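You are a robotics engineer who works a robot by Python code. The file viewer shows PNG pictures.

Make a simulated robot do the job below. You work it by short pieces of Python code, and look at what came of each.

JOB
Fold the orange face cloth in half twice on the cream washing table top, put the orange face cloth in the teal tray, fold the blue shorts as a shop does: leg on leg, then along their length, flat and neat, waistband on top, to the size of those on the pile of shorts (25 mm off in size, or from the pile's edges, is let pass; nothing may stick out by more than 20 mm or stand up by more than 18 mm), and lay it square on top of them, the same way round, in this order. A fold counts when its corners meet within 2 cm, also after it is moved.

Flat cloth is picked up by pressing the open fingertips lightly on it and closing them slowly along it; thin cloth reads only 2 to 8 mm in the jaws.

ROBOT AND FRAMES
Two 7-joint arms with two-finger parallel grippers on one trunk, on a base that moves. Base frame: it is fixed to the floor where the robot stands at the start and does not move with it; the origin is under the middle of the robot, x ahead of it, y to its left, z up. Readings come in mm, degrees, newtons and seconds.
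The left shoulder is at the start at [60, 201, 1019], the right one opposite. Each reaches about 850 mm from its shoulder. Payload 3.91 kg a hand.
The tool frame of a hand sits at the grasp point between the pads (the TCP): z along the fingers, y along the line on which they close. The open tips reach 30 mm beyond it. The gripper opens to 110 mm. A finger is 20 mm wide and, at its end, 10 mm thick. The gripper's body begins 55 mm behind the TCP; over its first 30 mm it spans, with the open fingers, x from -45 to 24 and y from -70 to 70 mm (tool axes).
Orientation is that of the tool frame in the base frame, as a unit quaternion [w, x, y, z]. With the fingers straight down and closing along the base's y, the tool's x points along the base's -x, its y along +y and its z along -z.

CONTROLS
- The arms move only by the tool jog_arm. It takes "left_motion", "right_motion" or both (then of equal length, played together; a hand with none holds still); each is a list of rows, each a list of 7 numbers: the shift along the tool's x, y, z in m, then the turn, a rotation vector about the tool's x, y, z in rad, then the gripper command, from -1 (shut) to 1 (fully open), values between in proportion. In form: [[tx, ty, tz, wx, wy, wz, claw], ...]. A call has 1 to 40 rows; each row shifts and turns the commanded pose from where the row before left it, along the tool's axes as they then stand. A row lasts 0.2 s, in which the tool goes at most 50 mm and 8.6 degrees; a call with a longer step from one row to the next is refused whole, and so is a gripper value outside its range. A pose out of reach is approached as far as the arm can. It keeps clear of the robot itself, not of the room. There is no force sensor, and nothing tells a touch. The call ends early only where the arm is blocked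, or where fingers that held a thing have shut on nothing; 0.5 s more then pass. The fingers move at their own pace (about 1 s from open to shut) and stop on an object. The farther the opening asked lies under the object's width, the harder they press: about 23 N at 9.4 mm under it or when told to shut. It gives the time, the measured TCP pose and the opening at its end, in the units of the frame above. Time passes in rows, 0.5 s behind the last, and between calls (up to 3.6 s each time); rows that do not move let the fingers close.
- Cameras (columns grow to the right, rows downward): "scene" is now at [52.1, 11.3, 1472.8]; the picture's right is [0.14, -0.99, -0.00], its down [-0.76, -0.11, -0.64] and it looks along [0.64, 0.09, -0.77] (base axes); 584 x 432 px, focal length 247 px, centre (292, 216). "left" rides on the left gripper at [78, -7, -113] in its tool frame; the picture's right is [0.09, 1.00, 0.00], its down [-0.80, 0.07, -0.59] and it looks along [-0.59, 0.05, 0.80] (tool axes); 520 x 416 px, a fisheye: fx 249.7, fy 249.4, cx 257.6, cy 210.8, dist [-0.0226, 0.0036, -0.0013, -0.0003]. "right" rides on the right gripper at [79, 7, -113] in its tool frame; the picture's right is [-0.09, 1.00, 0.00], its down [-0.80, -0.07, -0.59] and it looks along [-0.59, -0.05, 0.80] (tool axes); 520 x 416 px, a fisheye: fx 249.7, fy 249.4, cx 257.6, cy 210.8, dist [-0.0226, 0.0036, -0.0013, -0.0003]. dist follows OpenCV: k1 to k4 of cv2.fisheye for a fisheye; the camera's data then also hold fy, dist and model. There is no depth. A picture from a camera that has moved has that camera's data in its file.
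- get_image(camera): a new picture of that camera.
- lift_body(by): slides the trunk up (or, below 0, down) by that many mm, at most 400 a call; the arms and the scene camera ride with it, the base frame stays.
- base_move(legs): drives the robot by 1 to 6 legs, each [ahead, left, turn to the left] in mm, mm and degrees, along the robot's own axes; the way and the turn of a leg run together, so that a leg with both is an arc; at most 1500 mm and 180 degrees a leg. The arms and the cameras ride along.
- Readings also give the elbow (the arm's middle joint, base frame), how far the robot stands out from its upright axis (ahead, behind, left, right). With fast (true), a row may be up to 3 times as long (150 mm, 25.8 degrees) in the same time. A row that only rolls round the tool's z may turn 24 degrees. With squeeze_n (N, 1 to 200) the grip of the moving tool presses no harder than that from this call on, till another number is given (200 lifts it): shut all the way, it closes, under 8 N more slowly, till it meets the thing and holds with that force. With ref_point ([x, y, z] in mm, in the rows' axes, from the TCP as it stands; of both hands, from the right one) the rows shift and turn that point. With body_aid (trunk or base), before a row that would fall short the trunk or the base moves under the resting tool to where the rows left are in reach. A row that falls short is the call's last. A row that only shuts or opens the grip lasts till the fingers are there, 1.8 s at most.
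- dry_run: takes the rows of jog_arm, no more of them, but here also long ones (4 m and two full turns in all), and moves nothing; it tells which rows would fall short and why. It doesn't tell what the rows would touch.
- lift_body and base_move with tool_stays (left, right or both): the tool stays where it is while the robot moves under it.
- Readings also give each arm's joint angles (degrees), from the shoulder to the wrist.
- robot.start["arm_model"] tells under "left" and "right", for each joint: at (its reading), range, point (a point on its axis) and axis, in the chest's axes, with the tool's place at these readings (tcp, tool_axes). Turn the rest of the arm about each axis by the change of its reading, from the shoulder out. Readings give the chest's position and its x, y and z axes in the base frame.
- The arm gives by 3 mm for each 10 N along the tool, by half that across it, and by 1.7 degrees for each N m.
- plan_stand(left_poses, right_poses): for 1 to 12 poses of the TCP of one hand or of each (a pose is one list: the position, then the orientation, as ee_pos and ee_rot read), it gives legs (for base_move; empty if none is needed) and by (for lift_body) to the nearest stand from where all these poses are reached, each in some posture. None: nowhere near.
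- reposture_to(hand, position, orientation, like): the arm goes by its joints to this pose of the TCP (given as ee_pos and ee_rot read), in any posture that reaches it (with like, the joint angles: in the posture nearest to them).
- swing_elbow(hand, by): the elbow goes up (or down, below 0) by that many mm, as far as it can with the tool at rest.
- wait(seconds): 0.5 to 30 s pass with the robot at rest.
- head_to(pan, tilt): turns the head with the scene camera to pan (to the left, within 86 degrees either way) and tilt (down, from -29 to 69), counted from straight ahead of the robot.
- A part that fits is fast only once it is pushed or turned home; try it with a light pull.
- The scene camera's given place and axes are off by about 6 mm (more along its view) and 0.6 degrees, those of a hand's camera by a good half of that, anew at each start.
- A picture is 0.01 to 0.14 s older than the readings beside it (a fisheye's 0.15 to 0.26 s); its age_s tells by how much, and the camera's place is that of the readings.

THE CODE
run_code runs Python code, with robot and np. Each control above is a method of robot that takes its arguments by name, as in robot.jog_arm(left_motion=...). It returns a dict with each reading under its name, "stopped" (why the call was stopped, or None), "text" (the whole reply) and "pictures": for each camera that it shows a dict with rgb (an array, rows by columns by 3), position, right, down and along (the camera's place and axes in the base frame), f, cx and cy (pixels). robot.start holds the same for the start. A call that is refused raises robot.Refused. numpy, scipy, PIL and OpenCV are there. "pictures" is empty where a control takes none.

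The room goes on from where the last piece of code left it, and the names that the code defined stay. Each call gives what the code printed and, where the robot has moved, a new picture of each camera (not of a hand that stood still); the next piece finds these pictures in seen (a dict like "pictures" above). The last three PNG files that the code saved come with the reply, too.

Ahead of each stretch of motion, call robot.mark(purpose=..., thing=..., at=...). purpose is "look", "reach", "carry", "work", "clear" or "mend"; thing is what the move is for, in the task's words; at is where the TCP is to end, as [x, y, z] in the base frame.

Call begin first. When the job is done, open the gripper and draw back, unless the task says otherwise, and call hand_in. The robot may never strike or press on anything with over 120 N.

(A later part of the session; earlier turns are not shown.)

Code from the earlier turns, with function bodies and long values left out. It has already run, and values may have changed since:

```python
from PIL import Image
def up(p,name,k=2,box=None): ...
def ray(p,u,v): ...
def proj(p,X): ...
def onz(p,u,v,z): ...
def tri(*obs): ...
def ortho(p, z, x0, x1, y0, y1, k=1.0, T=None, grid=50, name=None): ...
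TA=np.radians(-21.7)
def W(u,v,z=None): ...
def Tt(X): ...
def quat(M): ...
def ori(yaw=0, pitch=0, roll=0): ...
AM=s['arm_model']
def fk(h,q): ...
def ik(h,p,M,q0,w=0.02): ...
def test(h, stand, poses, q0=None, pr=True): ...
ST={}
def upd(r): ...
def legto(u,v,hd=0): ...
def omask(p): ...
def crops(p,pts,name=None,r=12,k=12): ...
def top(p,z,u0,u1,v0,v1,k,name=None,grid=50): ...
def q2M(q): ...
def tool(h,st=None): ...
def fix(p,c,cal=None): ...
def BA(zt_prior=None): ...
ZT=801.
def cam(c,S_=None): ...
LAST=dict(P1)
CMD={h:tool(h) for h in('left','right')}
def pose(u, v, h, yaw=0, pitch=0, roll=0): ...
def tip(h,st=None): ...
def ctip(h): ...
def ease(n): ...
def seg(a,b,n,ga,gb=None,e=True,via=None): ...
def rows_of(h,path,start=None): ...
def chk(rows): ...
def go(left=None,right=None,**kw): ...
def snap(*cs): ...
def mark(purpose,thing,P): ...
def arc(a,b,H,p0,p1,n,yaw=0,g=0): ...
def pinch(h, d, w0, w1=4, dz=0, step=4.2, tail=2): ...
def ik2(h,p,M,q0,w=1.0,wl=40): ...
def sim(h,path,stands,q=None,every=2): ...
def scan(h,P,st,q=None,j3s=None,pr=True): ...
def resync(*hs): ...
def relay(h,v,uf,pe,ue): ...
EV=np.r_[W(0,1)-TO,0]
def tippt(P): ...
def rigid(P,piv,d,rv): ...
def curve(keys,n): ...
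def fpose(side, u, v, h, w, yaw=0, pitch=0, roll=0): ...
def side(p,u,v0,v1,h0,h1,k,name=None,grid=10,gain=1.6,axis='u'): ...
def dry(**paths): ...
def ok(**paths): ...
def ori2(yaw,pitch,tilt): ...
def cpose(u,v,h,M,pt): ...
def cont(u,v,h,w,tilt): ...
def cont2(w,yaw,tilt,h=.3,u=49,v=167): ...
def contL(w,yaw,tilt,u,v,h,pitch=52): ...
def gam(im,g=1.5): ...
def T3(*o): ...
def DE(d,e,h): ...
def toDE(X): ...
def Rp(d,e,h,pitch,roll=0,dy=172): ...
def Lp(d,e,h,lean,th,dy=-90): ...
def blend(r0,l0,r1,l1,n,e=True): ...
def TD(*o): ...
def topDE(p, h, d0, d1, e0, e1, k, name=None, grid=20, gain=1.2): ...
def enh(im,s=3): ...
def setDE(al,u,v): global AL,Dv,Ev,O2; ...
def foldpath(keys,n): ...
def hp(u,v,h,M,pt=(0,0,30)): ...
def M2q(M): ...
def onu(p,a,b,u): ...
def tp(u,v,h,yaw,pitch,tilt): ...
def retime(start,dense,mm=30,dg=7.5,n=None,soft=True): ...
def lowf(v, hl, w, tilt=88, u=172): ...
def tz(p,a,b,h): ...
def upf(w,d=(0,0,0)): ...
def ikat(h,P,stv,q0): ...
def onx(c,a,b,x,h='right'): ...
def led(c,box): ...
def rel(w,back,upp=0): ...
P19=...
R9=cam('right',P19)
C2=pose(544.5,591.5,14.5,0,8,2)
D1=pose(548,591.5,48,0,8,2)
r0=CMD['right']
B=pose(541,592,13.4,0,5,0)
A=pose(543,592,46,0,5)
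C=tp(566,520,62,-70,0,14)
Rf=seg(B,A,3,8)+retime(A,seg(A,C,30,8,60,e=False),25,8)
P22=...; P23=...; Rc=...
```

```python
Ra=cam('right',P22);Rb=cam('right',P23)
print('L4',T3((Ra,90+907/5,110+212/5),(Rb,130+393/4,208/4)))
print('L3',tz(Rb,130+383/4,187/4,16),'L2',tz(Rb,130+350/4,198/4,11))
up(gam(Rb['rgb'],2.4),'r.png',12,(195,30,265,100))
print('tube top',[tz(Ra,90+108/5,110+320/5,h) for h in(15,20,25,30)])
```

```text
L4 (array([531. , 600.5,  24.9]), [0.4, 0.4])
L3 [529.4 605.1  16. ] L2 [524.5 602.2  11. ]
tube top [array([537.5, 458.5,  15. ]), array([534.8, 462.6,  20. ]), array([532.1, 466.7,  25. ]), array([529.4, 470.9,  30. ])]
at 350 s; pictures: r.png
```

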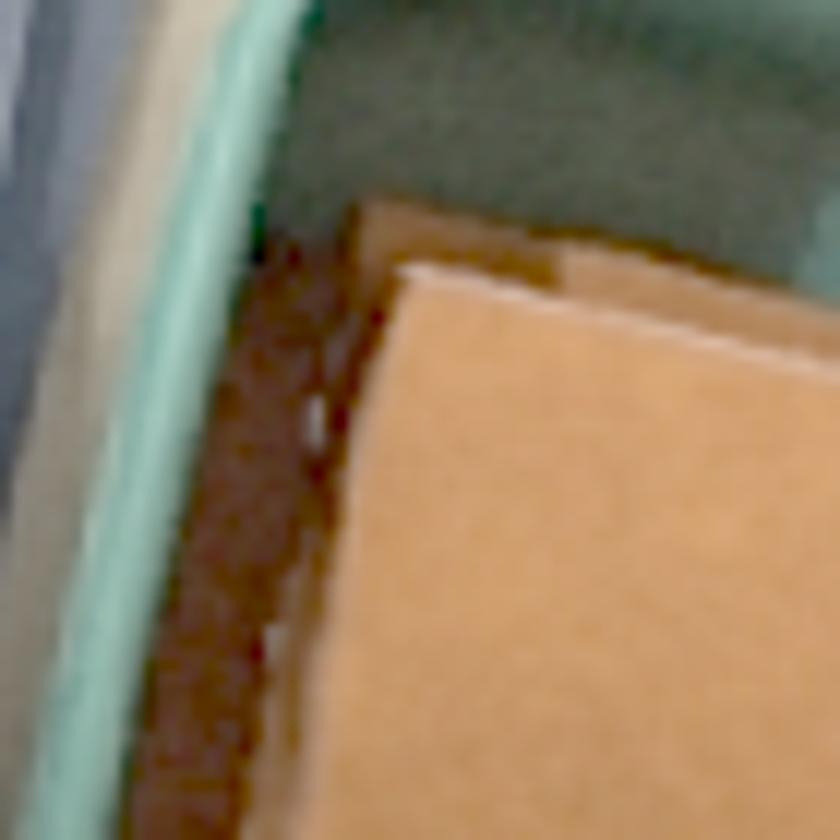

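```python
def segd(a,b,c,d):
    t=np.linspace(0,1,12)[:,None];return np.linalg.norm((a+(b-a)*t)[:,None]-(c+(d-c)*t)[None],axis=2).min()
def links(h,q):
    p,M,J=fk(h,q);return [(J[1],J[3]),(J[3],J[5]),(J[5],J[6]),(J[6],p-40*M[:,2])]
def gap(ql,qr): return min(segd(*a,*b) for a in links('left',ql) for b in links('right',qr))
VC=753.6
def foldP(ph,rw=165,rh=280,pw=45,ph_=-10,tw=30,th=15):
    c,s=np.cos(np.radians(ph)),np.sin(np.radians(ph));k=max(0,(ph-60)/120)
    return tp(55,VC+rh*c,8+rh*s,0,ph_,th*k),tp(490,VC+rw*c,10+rw*s,0,pw,tw*k)
ql=np.array(ST['left_joint angles']);qr=np.array([-40,80,-40,40,20,20,20.])
for ph,vb in((0,790),(30,790),(60,790),(90,790),(90,700),(90,600),(120,600),(150,600),(180,600),(180,540)):
    Pl,Pr=foldP(ph);stv=(-232,vb,1113)
    for _ in range(2): ql,el=ikat('left',Pl,stv,ql);qr,er=ikat('right',Pr,stv,qr)
    print(ph,vb,'e %.1f %.1f'%(el,er),ql.round(),qr.round(),'gap',round(gap(ql,qr)),'elbows',fk('left',ql)[2][3].round(),fk('right',qr)[2][3].round())
```

```text
0 790 e 0.0 0.0 [  3.  42. -12. 129. -41.  20.  30.] [-43. 101. -48.  39.  -0.  22.  52.] gap 190 elbows [285. 298. 232.] [300.  34.  17.]
30 790 e 0.0 0.0 [ -5.  17.  -1. 130. -25.  49.  25.] [-46.  88. -44.  51.  -3.  22.  46.] gap 165 elbows [154. 304. 308.] [294.  22.  94.]
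60 790 e 0.0 0.0 [-21.  13.  10. 119. -15.  69.  40.] [-45.  75. -41.  63.  -5.  19.  38.] gap 110 elbows [127. 290. 319.] [291. -16. 161.]
90 790 e 0.0 0.0 [-39.  29.  13.  99. -13.  78.  60.] [-33.  61. -30.  74.  -8.   9.  29.] gap 52 elbows [186. 205. 313.] [ 307. -107.  209.]
90 700 e 0.0 0.0 [-32.  17.  10. 109. -14.  78.  49.] [-42.  70. -35.  64.  -6.  16.  38.] gap 75 elbows [144. 263. 322.] [295. -43. 182.]
90 600 e 0.0 0.0 [-23.   6.   3. 116. -17.  79.  34.] [-46.  81. -37.  46.  -5.  29.  47.] gap 116 elbows [ 89. 304. 321.] [290.   7. 132.]
120 600 e 0.0 0.0 [-39.  27.   7. 108. -15.  73.  56.] [-38.  71. -29.  65.  -6.  10.  41.] gap 32 elbows [178. 214. 316.] [309. -55. 174.]
150 600 e 0.0 0.0 [-47.  52.   5.  96. -16.  64.  66.] [-23.  69. -16.  73. -13.  -5.  37.] gap 58 elbows [239.  88. 263.] [ 350. -129.  156.]
180 600 e 0.0 0.0 [-50.  75.   2.  85. -18.  55.  70.] [ -9.  77.  -6.  70. -23. -14.  38.] gap 87 elbows [270.  -3. 166.] [ 384. -181.   88.]
180 540 e 0.0 0.0 [-46.  70.  -0.  97. -21.  48.  68.] [-18.  82. -11.  65. -14. -13.  40.] gap 84 elbows [278.  26. 188.] [ 377. -123.   82.]
at 350 s; pictures: none, as the robot has not moved
```

```python
import inspect
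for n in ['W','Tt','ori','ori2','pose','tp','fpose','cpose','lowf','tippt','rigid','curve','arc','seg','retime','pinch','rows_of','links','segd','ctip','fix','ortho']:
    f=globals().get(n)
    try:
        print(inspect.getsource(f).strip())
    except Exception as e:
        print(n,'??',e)
print(ST.keys())
print({k:ST[k] for k in ST if 'joint' not in k})
print(AM['right']['range'],AM['left']['range'])
P24=snap()
up(P24['scene'],'s.png',2)
top(cam('scene'),ZT+3,-50,720,0,1150,1.2,'t.png')
```

```text
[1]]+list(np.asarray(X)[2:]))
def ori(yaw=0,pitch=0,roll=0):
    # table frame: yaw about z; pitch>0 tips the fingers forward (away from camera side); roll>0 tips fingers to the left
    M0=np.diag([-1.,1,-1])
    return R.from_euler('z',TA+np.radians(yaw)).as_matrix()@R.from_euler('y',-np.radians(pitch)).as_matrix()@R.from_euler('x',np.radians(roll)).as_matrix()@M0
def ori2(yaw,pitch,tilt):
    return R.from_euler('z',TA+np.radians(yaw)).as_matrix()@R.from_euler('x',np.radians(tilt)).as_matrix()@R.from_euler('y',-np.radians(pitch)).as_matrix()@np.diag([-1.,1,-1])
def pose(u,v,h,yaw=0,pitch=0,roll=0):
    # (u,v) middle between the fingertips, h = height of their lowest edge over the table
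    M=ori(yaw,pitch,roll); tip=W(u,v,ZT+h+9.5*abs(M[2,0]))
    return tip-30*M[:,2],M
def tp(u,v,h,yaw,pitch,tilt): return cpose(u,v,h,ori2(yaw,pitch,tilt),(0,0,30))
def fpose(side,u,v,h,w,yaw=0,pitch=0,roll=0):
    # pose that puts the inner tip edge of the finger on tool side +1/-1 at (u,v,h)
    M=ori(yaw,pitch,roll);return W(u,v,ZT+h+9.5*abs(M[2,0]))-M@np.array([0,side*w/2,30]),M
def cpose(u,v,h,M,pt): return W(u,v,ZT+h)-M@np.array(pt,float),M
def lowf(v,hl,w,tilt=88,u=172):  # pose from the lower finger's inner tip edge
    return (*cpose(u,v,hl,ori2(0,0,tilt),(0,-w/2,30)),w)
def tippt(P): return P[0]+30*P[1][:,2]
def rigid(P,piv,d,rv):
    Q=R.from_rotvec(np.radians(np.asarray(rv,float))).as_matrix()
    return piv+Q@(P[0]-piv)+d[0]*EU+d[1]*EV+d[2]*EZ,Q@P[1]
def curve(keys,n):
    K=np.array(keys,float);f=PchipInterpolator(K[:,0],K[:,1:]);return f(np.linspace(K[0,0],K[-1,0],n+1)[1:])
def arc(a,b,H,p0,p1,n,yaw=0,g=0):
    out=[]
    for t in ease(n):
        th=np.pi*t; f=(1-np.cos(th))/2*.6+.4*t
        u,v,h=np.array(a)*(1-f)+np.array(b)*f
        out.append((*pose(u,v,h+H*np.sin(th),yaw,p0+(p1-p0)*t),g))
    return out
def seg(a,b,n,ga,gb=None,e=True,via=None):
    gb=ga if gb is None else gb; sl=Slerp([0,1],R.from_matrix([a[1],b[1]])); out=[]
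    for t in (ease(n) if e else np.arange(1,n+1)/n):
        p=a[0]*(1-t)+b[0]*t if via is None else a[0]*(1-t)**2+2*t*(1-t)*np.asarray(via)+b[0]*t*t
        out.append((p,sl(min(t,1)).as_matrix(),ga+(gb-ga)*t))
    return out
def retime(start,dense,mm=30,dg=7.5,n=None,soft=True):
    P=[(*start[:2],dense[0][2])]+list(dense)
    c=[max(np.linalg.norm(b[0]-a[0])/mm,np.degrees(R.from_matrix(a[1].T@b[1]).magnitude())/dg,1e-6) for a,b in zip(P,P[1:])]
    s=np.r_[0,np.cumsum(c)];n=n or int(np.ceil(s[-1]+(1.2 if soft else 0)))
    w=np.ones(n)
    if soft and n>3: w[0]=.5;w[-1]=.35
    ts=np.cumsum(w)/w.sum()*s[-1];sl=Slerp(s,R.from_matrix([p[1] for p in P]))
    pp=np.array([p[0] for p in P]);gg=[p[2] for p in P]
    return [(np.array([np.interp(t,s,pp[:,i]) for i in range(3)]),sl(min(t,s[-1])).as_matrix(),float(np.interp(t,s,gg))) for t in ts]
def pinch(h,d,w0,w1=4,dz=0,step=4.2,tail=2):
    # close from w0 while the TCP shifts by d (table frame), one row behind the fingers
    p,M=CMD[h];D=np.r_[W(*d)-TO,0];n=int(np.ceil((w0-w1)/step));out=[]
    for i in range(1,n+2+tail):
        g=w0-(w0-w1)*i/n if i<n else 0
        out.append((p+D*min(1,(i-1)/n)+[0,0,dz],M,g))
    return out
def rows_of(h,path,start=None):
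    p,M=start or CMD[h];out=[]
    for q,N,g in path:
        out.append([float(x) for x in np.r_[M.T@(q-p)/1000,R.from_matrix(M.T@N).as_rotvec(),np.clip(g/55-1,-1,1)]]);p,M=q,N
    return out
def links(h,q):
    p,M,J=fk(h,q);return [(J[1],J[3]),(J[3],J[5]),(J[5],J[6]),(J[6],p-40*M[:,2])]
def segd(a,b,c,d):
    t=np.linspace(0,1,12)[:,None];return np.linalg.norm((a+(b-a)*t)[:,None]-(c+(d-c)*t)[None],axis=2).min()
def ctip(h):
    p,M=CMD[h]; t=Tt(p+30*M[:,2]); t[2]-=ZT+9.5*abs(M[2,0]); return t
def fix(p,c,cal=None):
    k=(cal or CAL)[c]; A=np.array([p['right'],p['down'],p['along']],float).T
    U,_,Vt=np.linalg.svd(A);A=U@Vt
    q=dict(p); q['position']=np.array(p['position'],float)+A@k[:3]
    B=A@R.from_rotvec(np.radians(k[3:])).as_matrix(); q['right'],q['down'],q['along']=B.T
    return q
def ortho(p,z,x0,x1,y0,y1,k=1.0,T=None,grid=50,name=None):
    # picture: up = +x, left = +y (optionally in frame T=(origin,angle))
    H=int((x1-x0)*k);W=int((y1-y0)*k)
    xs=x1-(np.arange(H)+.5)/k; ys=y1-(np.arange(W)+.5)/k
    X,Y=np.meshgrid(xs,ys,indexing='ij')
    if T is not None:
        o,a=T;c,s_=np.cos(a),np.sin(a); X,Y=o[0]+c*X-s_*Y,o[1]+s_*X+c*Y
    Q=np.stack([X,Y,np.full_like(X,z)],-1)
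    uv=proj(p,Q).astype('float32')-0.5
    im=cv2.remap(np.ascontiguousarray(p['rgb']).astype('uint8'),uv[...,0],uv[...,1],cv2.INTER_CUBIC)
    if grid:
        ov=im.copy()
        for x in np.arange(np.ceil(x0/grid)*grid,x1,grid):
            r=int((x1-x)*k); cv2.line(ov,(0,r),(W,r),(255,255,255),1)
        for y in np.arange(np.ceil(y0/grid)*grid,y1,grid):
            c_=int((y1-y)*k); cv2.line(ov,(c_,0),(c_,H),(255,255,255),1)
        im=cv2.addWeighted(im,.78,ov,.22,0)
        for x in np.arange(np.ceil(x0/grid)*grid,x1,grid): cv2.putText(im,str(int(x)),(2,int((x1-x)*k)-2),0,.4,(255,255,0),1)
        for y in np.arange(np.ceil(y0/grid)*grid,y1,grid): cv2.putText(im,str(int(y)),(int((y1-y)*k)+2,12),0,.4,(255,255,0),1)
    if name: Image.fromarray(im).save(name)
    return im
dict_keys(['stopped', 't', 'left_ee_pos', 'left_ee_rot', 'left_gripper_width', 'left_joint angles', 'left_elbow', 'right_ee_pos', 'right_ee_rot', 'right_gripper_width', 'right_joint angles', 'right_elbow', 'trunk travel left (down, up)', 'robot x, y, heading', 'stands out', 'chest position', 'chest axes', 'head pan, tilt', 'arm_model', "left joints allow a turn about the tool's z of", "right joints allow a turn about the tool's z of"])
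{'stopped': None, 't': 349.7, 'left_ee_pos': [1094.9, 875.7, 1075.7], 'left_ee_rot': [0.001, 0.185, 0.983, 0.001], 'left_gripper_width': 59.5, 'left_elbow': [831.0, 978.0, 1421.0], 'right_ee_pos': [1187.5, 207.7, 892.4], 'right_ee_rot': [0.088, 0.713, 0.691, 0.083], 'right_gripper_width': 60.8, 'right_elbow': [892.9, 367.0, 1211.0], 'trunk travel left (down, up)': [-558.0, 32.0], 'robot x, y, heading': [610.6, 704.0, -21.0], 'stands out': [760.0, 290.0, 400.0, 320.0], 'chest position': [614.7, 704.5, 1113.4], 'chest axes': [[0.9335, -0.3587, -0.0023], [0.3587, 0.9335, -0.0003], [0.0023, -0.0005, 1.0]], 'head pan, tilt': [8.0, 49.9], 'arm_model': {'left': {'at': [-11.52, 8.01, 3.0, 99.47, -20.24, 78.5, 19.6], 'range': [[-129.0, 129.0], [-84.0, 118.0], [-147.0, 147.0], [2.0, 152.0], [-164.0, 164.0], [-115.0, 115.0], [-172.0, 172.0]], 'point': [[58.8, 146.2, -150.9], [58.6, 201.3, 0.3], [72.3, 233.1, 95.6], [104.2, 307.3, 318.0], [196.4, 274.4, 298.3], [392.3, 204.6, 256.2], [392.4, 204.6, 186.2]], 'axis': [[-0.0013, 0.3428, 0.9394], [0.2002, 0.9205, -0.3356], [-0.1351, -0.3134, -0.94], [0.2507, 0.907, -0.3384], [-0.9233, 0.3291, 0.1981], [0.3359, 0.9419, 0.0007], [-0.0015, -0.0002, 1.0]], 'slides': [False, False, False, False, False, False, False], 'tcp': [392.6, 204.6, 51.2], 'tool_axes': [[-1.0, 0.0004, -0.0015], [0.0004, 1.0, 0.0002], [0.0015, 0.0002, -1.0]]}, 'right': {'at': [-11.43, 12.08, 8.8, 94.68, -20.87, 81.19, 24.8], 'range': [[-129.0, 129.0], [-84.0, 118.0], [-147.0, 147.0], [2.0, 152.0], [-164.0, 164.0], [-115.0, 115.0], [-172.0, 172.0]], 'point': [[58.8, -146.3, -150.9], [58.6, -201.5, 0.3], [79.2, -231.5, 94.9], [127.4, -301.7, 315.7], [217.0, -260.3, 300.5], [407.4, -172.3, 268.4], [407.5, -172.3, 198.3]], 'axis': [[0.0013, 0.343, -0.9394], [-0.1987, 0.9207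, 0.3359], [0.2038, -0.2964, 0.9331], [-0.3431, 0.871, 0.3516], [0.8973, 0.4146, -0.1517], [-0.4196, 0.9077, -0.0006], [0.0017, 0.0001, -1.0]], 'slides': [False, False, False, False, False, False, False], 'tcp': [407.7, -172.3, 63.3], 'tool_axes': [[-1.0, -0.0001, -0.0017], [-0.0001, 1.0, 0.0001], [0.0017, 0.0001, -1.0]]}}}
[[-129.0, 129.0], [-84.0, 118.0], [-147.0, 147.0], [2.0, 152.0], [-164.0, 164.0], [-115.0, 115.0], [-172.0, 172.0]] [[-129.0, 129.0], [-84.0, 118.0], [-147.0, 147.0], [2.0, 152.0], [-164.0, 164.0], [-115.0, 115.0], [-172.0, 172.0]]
at 350 s; pictures: s.png, t.png
```

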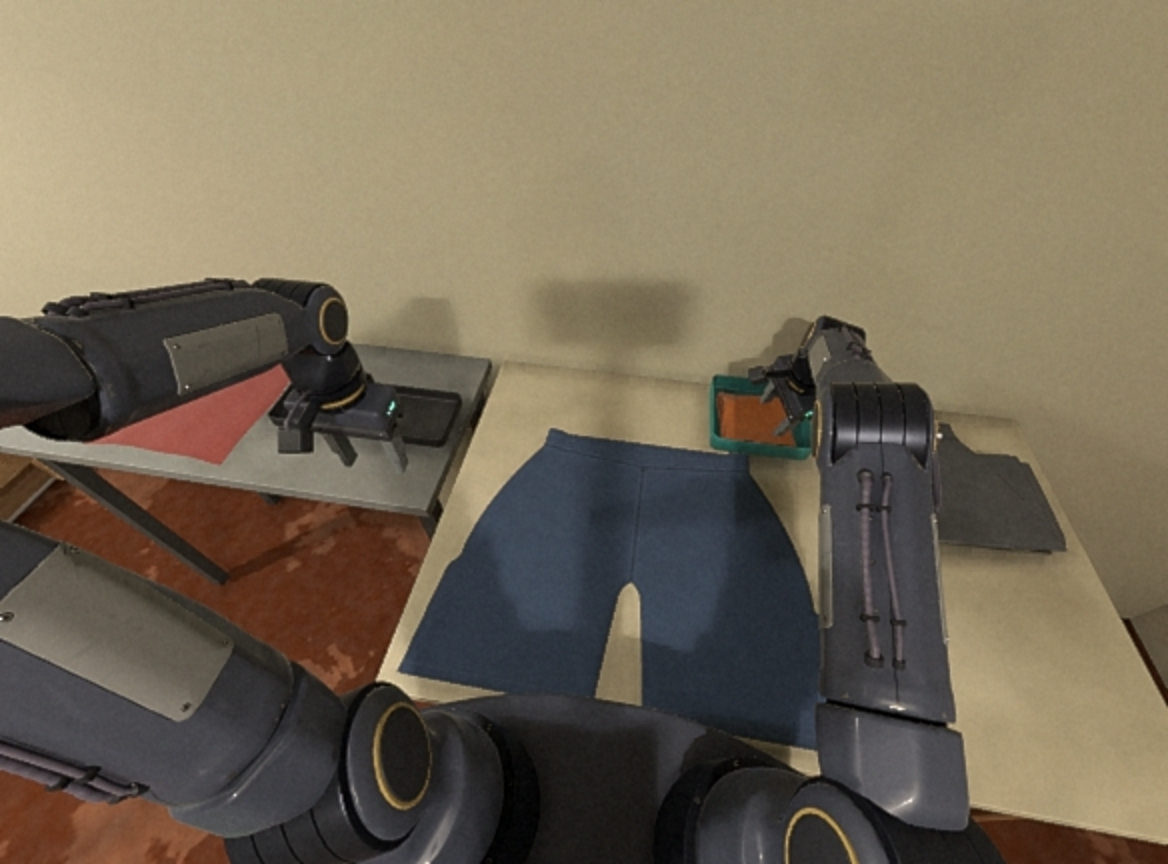

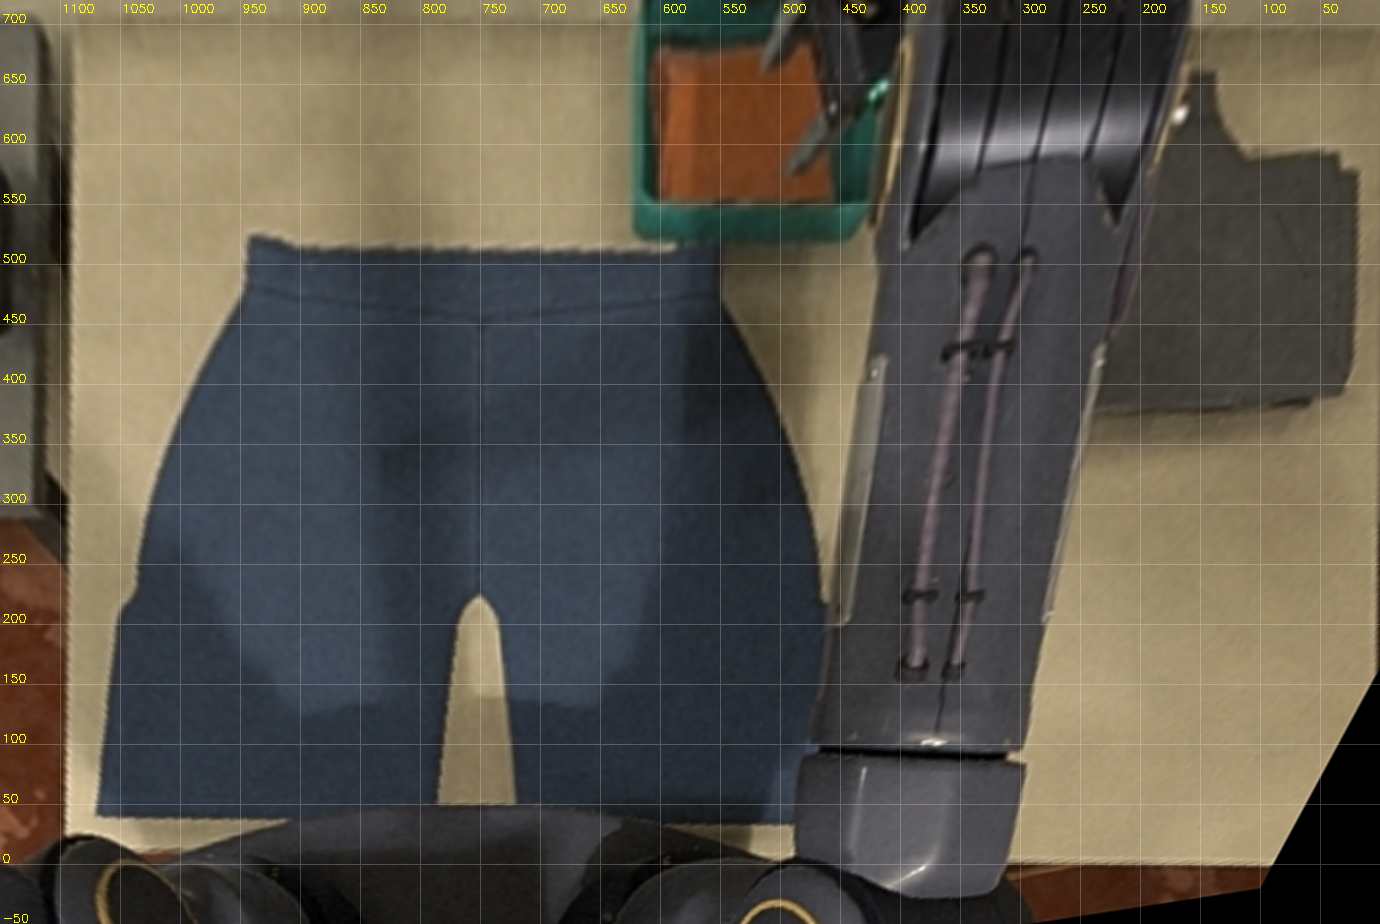

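```python
up(gam(P24['right']['rgb'],1.3),'r.png',2)
up(gam(P24['left']['rgb'],1.6),'l.png',2)
```

```text
at 350 s; pictures: r.png, l.png
```

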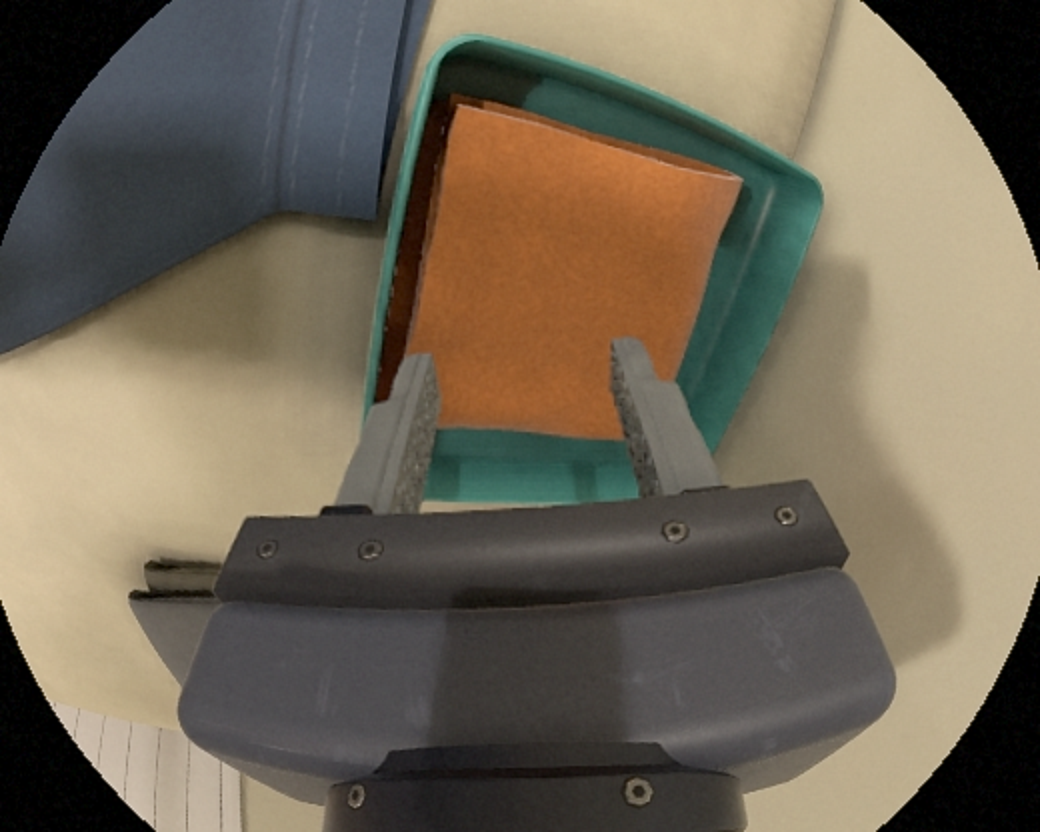

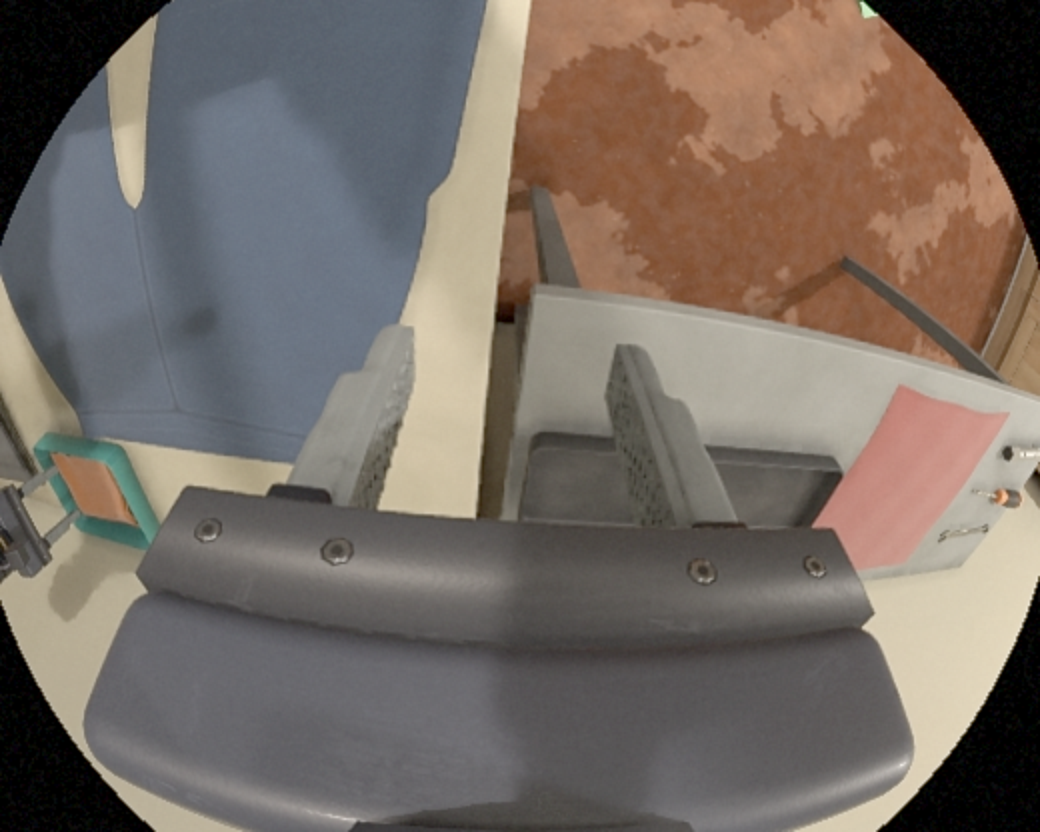

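```python
VC=752.
def stand():
    x,y,h=ST['robot x, y, heading'];t=Tt(np.array([x,y,0]));return np.array([t[0],t[1],ST['chest position'][2],h-np.degrees(TA)])
print(stand(), Tt(np.array(ST['right_elbow']))-[0,0,ZT], Tt(np.array(ST['left_elbow']))-[0,0,ZT])
def swv(h,P,stv,q0,j3s):
    out=[]
    for e,q in scan(h,P,stv,q0,j3s,pr=False):
        out.append((e,q,fk(h,q)[2][3]+np.array(stv[:3])-[0,0,ZT]))
    return out
def FP(ph,pw,tw,phm,thm,yw=0,yh=0):
    c,s=np.cos(np.radians(ph)),np.sin(np.radians(ph))
    return tp(62,VC+283*c,4+265*s,yh,phm,thm),tp(488,VC+156*c,8+156*s,yw,pw,tw)
ql0=np.array(ST['left_joint angles']);qr0=np.array(ST['right_joint angles'])
for ph,stv,tw,th in[(0,(-232,830,1113),0,0),(45,(-232,830,1113),0,0),(70,(-232,830,1113),0,0),(70,(-232,600,1113),0,0),(90,(-232,600,1113),0,0),(120,(-232,600,1113),10,0),(150,(-232,600,1113),20,5),(180,(-232,600,1113),30,10),(90,(-232,560,1113),0,0),(120,(-232,560,1113),10,0),(180,(-232,560,1113),30,10)]:
    L,Rr=FP(ph,40,tw,-10,th)
    ql,el=ikat('left',L,stv,ql0)
    print('ph',ph,stv,'L e%.0f'%el,ql.round())
    for e,q,E in swv('right',Rr,stv,qr0,[-40,-20,0,20,40,60]):
        print('    R e%.0f'%e,q.round(),'el',E.round(),'gap %.0f'%gap(ql,q))
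```

```text
[-159.6  765.2 1113.4    0.7] [227.3 556.5 410. ] [ -56.2 1101.3  620. ]
ph 0 (-232, 830, 1113) L e0 [ -3.  46. -11. 128. -40.  20.  37.]
    R e0 [-39.  94. -40.  48.  -3.  20.  44.] el [ 89. 835. 364.] gap 200
    R e0 [-31.  90. -20.  48. -44.  24.  66.] el [115. 793. 375.] gap 226
    R e0 [-23.  88.  -0.  48. -73.  31.  77.] el [137. 750. 368.] gap 246
    R e0 [-15.  90.  20.  48. -94.  40.  78.] el [153. 711. 345.] gap 258
    R e0 [  -8.   94.   40.   48. -112.   49.   76.] el [161. 680. 307.] gap 264
    R e0 [  -2.  101.   60.   48. -128.   57.   70.] el [159. 662. 259.] gap 267
ph 45 (-232, 830, 1113) L e0 [ -5.  19.  19. 124. -23.  59.  42.]
    R e0 [-41.  77. -40.  61.   3.  21.  29.] el [ 74. 807. 458.] gap 137
    R e0 [-32.  72. -20.  61. -38.  25.  55.] el [ 98. 756. 469.] gap 178
    R e0 [-23.  71.   0.  61. -66.  33.  68.] el [120. 706. 460.] gap 212
    R e0 [-13.  72.  20.  61. -86.  42.  72.] el [140. 662. 434.] gap 237
    R e0 [  -4.   77.   40.   61. -102.   53.   71.] el [155. 627. 392.] gap 252
    R e0 [   2.   85.   60.   61. -118.   63.   67.] el [163. 606. 335.] gap 259
ph 70 (-232, 830, 1113) L e0 [-21.  24.  23. 110. -17.  70.  55.]
    R e0 [-39.  69. -40.  68.   7.  20.  18.] el [ 72. 772. 496.] gap 73
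    R e0 [-29.  64. -20.  68. -36.  22.  48.] el [ 90. 717. 504.] gap 121
    R e0 [-19.  62.  -0.  68. -64.  30.  63.] el [109. 664. 495.] gap 163
    R e0 [ -8.  64.  20.  68. -83.  40.  68.] el [126. 618. 468.] gap 196
    R e0 [  1.  69.  40.  68. -98.  51.  68.] el [141. 580. 425.] gap 218
    R e0 [   9.   77.   60.   68. -113.   63.   64.] el [152. 556. 365.] gap 231
ph 70 (-232, 600, 1113) L e0 [ 14.   2.  18. 119. -21.  72.  14.]
    R e3 [-38.  99. -40.   3.  -3.  60.  45.] el [ 88. 612. 331.] gap 194
    R e3 [-38.  99. -20.   3. -23.  60.  46.] el [ 90. 609. 332.] gap 195
    R e3 [-37.  99.  -0.   3. -43.  60.  46.] el [ 92. 607. 332.] gap 197
    R e3 [-37.  99.  20.   3. -64.  61.  47.] el [ 94. 605. 331.] gap 198
    R e3 [-36.  99.  40.   3. -84.  61.  47.] el [ 95. 603. 328.] gap 200
    R e3 [ -36.  100.   60.    3. -104.   62.   47.] el [ 96. 602. 326.] gap 200
ph 90 (-232, 600, 1113) L e0 [  1.   8.  25. 118. -18.  74.  33.]
    R e0 [-44.  86. -40.  34.  -1.  43.  41.] el [ 67. 612. 416.] gap 116
    R e0 [-39.  83. -20.  34. -27.  45.  50.] el [ 86. 585. 424.] gap 139
    R e0 [-34.  82.   0.  34. -50.  48.  56.] el [104. 558. 420.] gap 161
    R e0 [-28.  83.  20.  34. -72.  54.  60.] el [122. 534. 405.] gap 181
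    R e0 [-23.  86.  40.  34. -92.  60.  61.] el [136. 516. 381.] gap 195
    R e0 [ -20.   90.   60.   34. -111.   66.   60.] el [145. 506. 349.] gap 204
ph 120 (-232, 600, 1113) L e0 [-23.  27.  21. 111. -18.  66.  56.]
    R e0 [-42.  76. -40.  59.  20.  21.  20.] el [ 69. 577. 466.] gap 28
    R e0 [-34.  71. -20.  59. -23.  22.  48.] el [ 92. 528. 476.] gap 71
    R e0 [-24.  70.  -0.  59. -56.  28.  66.] el [115. 481. 468.] gap 114
    R e0 [-15.  71.  20.  59. -79.  37.  73.] el [135. 439. 444.] gap 150
    R e0 [ -7.  76.  40.  59. -96.  47.  74.] el [152. 405. 403.] gap 177
    R e0 [  -0.   84.   60.   59. -112.   58.   71.] el [162. 386. 349.] gap 192
ph 150 (-232, 600, 1113) L e0 [-41.  51.  11.  99. -19.  58.  66.]
    R e0 [-35.  76. -40.  69.  85.  16. -43.] el [ 96. 547. 453.] gap 26
    R e0 [-25.  71. -20.  69.  39.   5. -13.] el [116. 486. 464.] gap 68
    R e0 [-14.  69.  -0.  69. -69.  10.  80.] el [132. 428. 454.] gap 91
    R e0 [ -3.  71.  20.  69. -92.  21.  87.] el [145. 376. 424.] gap 113
    R e0 [   7.   76.   40.   69. -105.   33.   83.] el [152. 334. 376.] gap 138
    R e0 [  15.   85.   60.   69. -117.   45.   76.] el [153. 309. 310.] gap 158
ph 180 (-232, 600, 1113) L e0 [-47.  74.   4.  87. -20.  50.  68.]
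    R e0 [-27.  85. -40.  67. -59. -27. 107.] el [127. 530. 394.] gap 25
    R e0 [-17.  79. -20.  67. -62. -16.  90.] el [144. 465. 406.] gap 74
    R e0 [ -6.  77.  -0.  67. -39.  -6.  50.] el [154. 403. 395.] gap 108
    R e0 [  5.  79.  20.  67.  51.  -8. -58.] el [157. 347. 363.] gap 127
    R e0 [ 16.  85.  40.  67.  62. -19. -87.] el [151. 303. 311.] gap 127
    R e0 [  23.   94.   60.   67.   57.  -31. -104.] el [136. 281. 244.] gap 124
ph 90 (-232, 560, 1113) L e0 [  7.   4.  23. 118. -18.  75.  25.]
    R e0 [-41.  94. -40.  14.  -2.  55.  44.] el [ 81. 575. 365.] gap 147
    R e0 [-39.  93. -20.  14. -24.  55.  47.] el [ 89. 564. 368.] gap 155
    R e0 [-37.  93.   0.  14. -45.  57.  50.] el [ 97. 553. 367.] gap 164
    R e0 [-34.  93.  20.  14. -66.  59.  51.] el [105. 544. 361.] gap 173
    R e0 [-32.  94.  40.  14. -87.  61.  52.] el [111. 536. 351.] gap 179
    R e0 [ -31.   96.   60.   14. -107.   64.   52.] el [115. 532. 338.] gap 184
ph 120 (-232, 560, 1113) L e0 [-16.  22.  23. 115. -19.  66.  52.]
    R e0 [-44.  80. -40.  52.  14.  25.  29.] el [ 67. 554. 448.] gap 45
    R e0 [-36.  75. -20.  52. -23.  26.  51.] el [ 90. 511. 459.] gap 84
    R e0 [-28.  74.  -0.  52. -53.  32.  65.] el [114. 469. 452.] gap 123
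    R e0 [-19.  75.  20.  52. -76.  40.  72.] el [135. 432. 430.] gap 155
    R e0 [-12.  80.  40.  52. -95.  49.  73.] el [152. 402. 393.] gap 179
    R e0 [  -6.   87.   60.   52. -112.   58.   70.] el [162. 385. 345.] gap 193
ph 180 (-232, 560, 1113) L e0 [-44.  71.   2.  95. -20.  45.  67.]
    R e0 [-30.  87. -40.  64. -60. -24. 111.] el [119. 512. 387.] gap 25
    R e0 [-20.  82. -20.  64. -60. -13.  92.] el [140. 451. 400.] gap 75
    R e0 [-10.  80.  -0.  64. -15.  -5.  29.] el [154. 390. 389.] gap 114
    R e0 [  1.  82.  20.  64.  57. -11. -61.] el [161. 336. 358.] gap 135
    R e0 [ 11.  87.  40.  64.  61. -21. -84.] el [158. 294. 307.] gap 135
    R e0 [  18.   96.   60.   64.   55.  -32. -100.] el [146. 272. 242.] gap 133
at 350 s; pictures: none, as the robot has not moved
```

```python
resync()
A_=(-232,830);s0=stand();du,dv=A_[0]-s0[0],A_[1]-s0[1]
Rg=tp(488-du,928-dv,85,0,35,-2);Lg=tp(62-du,1052-dv,85,0,-10,-2)
via=CMD['right'][0]+np.array([0,0,130])+60*EV
pr=retime(CMD['right'],seg(CMD['right'],Rg,40,61,50,e=False,via=via),mm=42,dg=7.5)
pl=seg(CMD['left'],Lg,len(pr),60,44)
print(len(pr),[Tt(tippt(p)).round()-[0,0,ZT] for p in pr[:5]])
if ok(left=pl,right=pr):
    mark('reach','blue shorts',tp(488,928,10,0,35,-2))
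    go(left=pl,right=pr)
    r=upd(robot.base_move(legs=[legto(A_[0],A_[1]-3,0)]));resync();print(r['stopped'],stand(),tip('left'),tip('right'))
    P25=snap()
    up(gam(P25['right']['rgb'],1.5),'r.png',2);up(gam(P25['left']['rgb'],1.5),'l.png',2)
    top(cam('scene'),ZT+3,-50,720,350,1150,1.4,'t.png')
```

```text
13 [array([567., 525.,  74.]), array([568., 539.,  93.]), array([568., 557., 109.]), array([568., 578., 121.]), array([568., 604., 129.])]
every row is in reach
left t 353.5 tip [135.  986.9  83.7] cmd [134.4 987.2  83.4] rot err 0.2 w 43.5 q [ 10.  28.   7. 130. -37.  38.  30.] chest z 1113.7
right t 353.5 tip [559.3 864.   81.4] cmd [560.4 863.2  79.6] rot err 0.4 w 51.8 q [-41.  86. -40.  45.   2.  34.  35.] chest z 1113.7
None [-226.3  828.1 1113.6   -0.2] [  68.7 1043.1   83.2] [491.7 914.9  79.7]
at 355 s; pictures: scene, right, left, r.png, l.png, t.png
```

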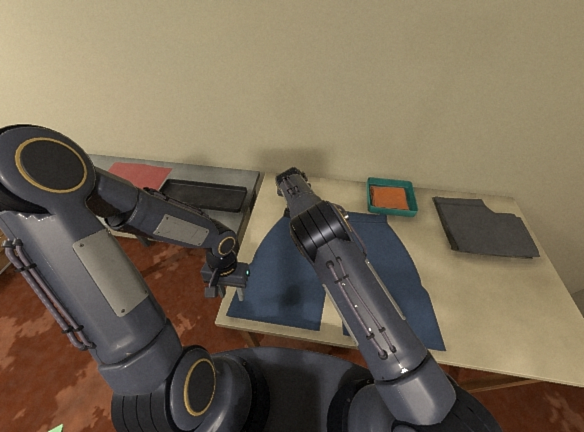

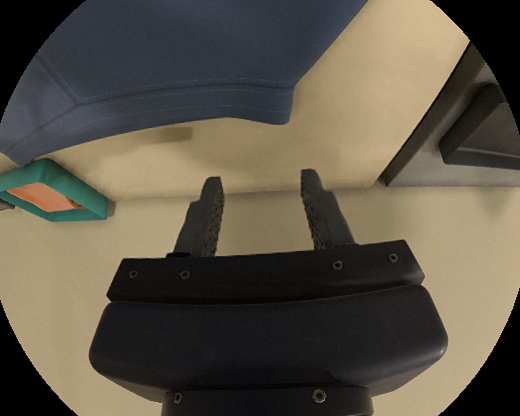

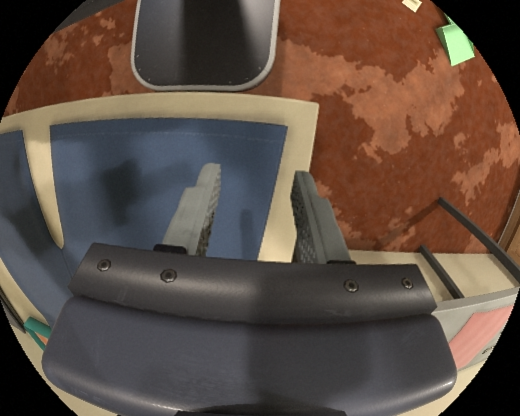

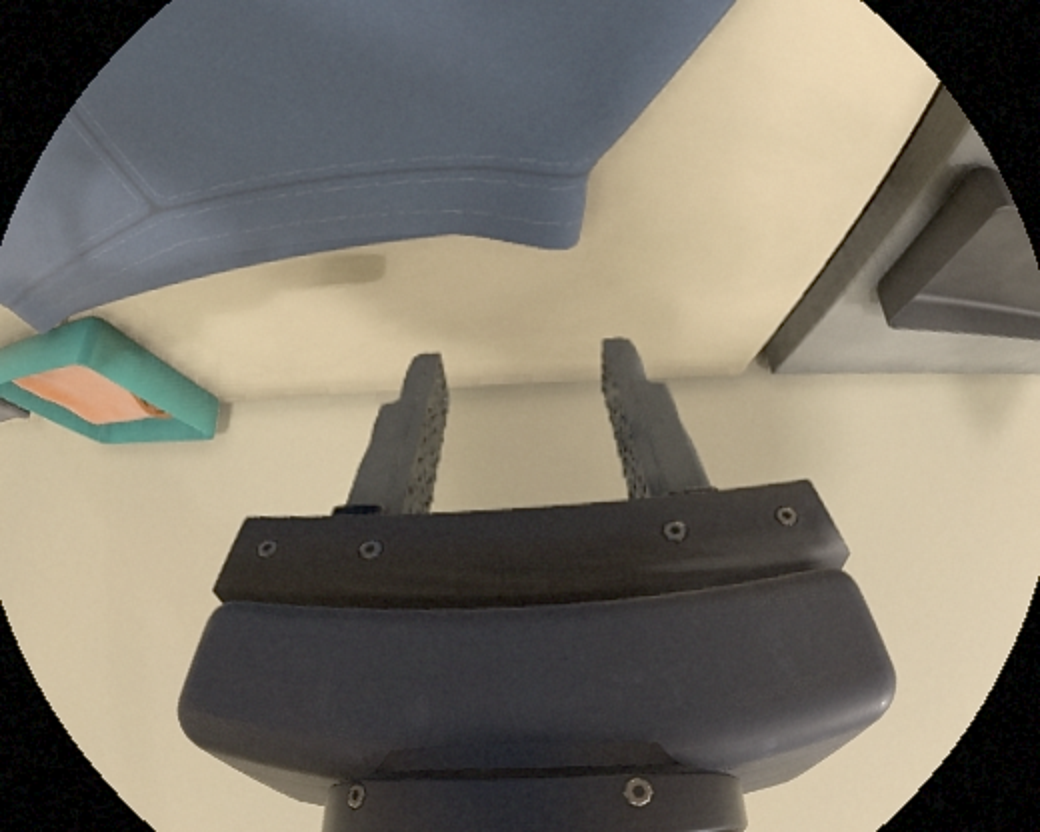

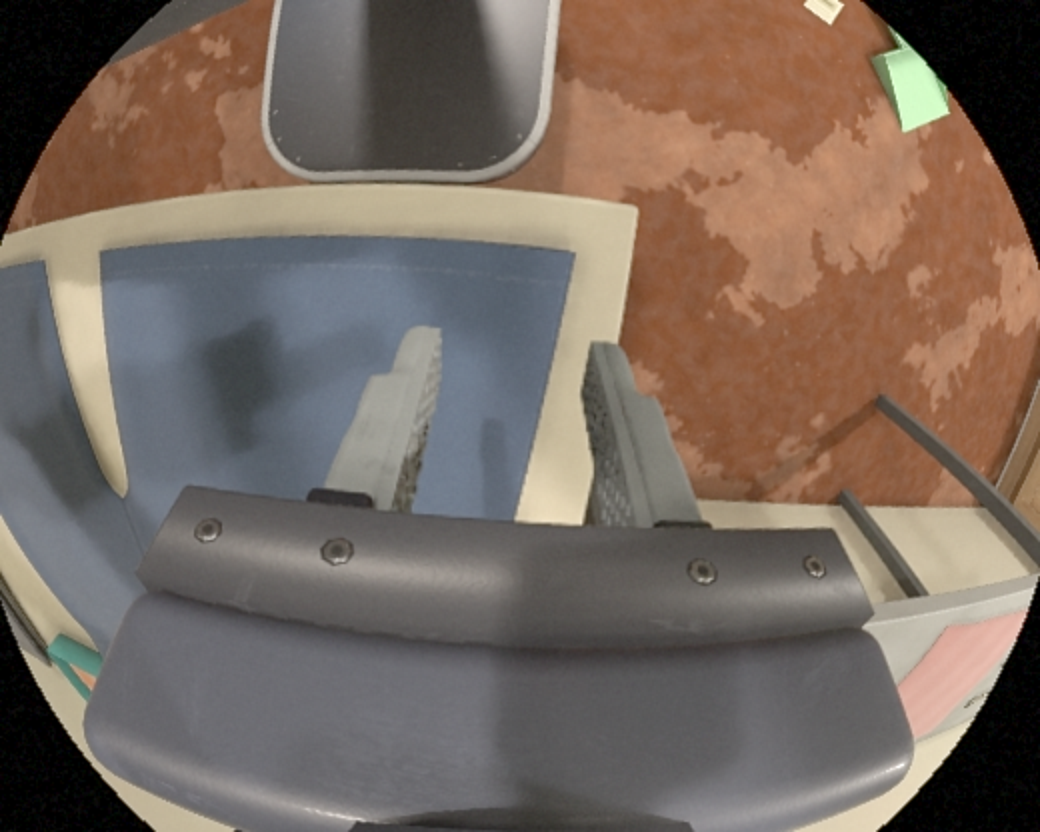

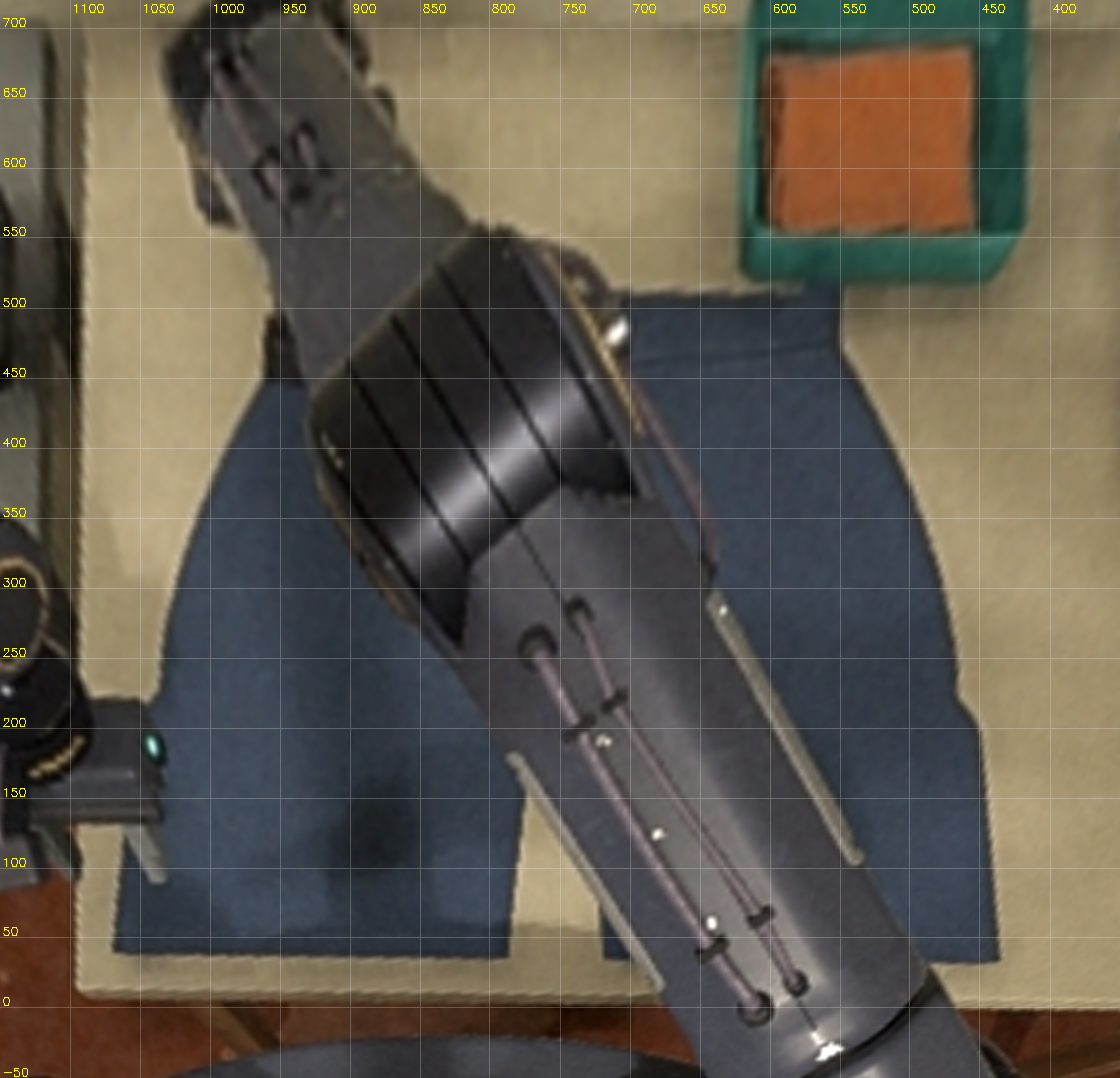

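```python
cl,cr,cs=cam('left',P25),cam('right',P25),cam('scene',P25)
print('hem outer',tz(cl,574.5/2,253/2,2),'seam',tz(cl,521/2,510/2,2),'inner',tz(cl,100/2,251/2,2),'R inner',tz(cl,46/2,260/2,2),'crotch',tz(cl,123/2,497/2,2),'table corner',tz(cl,637/2,207/2,0))
for h in(3,10,16): print(h,'waist corner',tz(cr,577/2,245/2,h),'band seam',tz(cr,588/2,175/2,h),'dip',tz(cr,458/2,235/2,h),'centre',tz(cr,152/2,211/2,h))
a=top(cl,ZT+2,-10,200,950,1120,4,grid=20);b=top(cr,ZT+6,380,590,820,990,4,grid=20)
Image.fromarray(gam(np.hstack([a,b]),1.5)).save('t.png')
up(gam(P25['scene']['rgb'],1.3),'s.png',4,(330,160,560,370))
```

```text
hem outer [  43.5 1066.2    2. ] seam [ 185.9 1054.3    2. ] inner [ 39.1 788.4   2. ] R inner [ 38.7 723.1   2. ] crotch [222.7 753.3   2. ] table corner [  18.5 1092.5    0. ]
3 waist corner [529.3 940.5   3. ] band seam [482.6 944.3   3. ] dip [515.7 885.7   3. ] centre [455.9 747.5   3. ]
10 waist corner [520.6 939.7  10. ] band seam [476.1 943.3  10. ] dip [507.6 887.4  10. ] centre [450.6 755.6  10. ]
16 waist corner [513.2 939.   16. ] band seam [470.4 942.4  16. ] dip [500.7 888.9  16. ] centre [446.  762.6  16. ]
at 355 s; pictures: t.png, s.png
```

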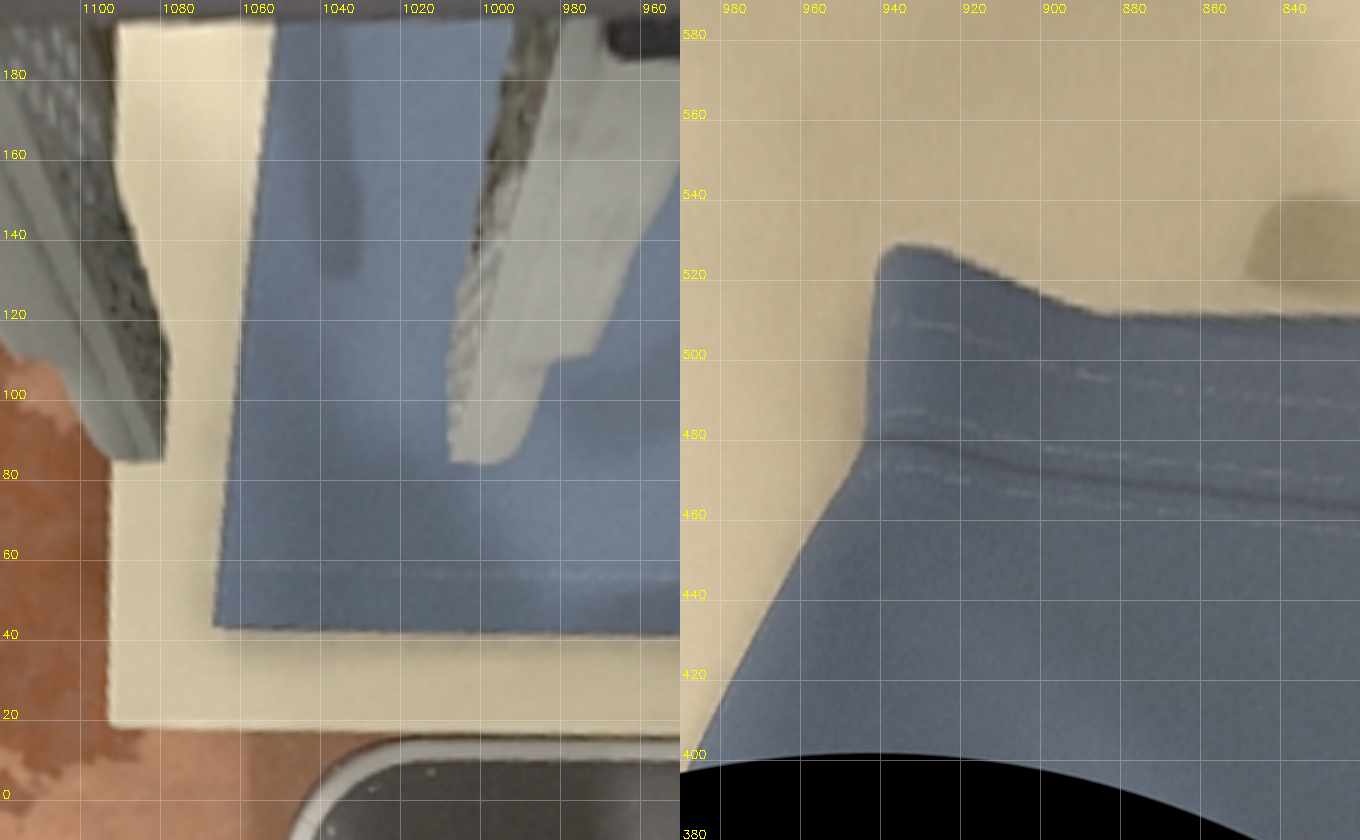

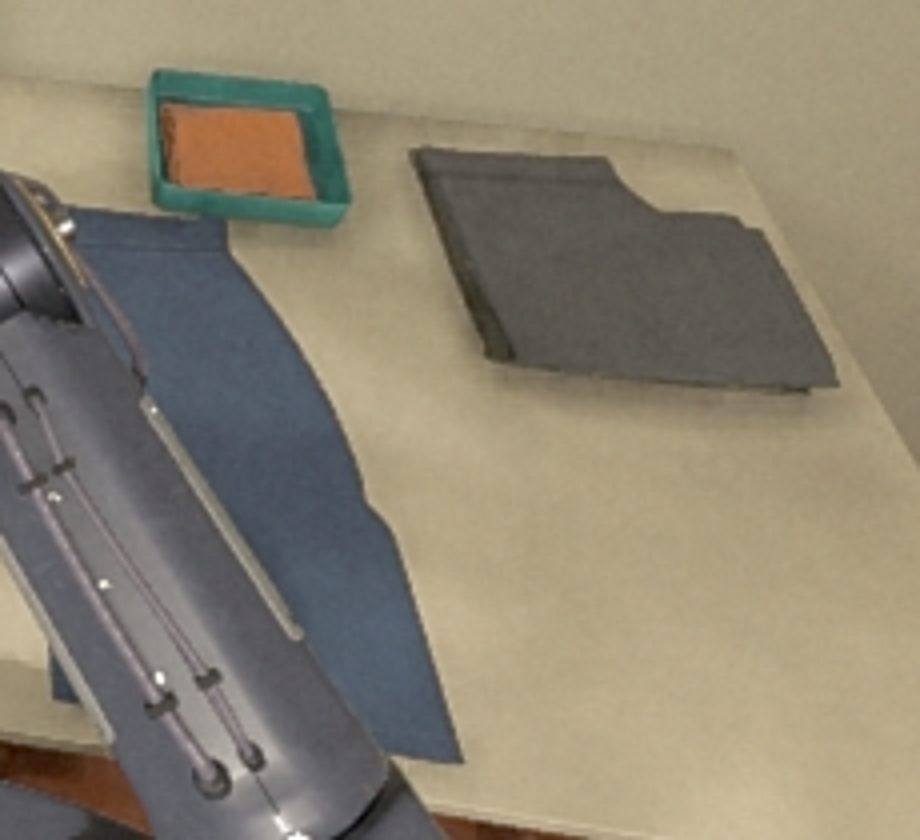

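```python
Lg=tp(67,1050,0.5+1.6+1.0,0,-10,-2);Rg=tp(500,924,0.5+5.4+1.0,0,35,-2)
def land(h,G,w0,w1,n=7,hv=45):
    via=G[0]+np.array([0,0,hv]);return seg(CMD[h],G,n,w0,w1,via=via)
pl=land('left',Lg,44,44,8);pr=land('right',Rg,50,48,8)
if ok(left=pl,right=pr):
    mark('reach','blue shorts',Rg)
    go(left=pl,right=pr)
    P26=snap()
    up(gam(P26['right']['rgb'],1.7),'r.png',4,(140,80,400,280));up(gam(P26['left']['rgb'],1.5),'l.png',4,(140,80,400,280))
```

```text
every row is in reach
left t 357.6 tip [  65.1 1051.4    1.5] cmd [  67.  1050.     1.5] rot err 0.1 w 43.5 q [  8.  43.  -4. 128. -49.  22.  39.] chest z 1113.6
right t 357.6 tip [498.9 925.6   3.1] cmd [500.  924.    1.5] rot err 0.1 w 48.8 q [-36.  97. -40.  34.   2.  34.  38.] chest z 1113.6
at 358 s; pictures: scene, right, left, r.png, l.png
```

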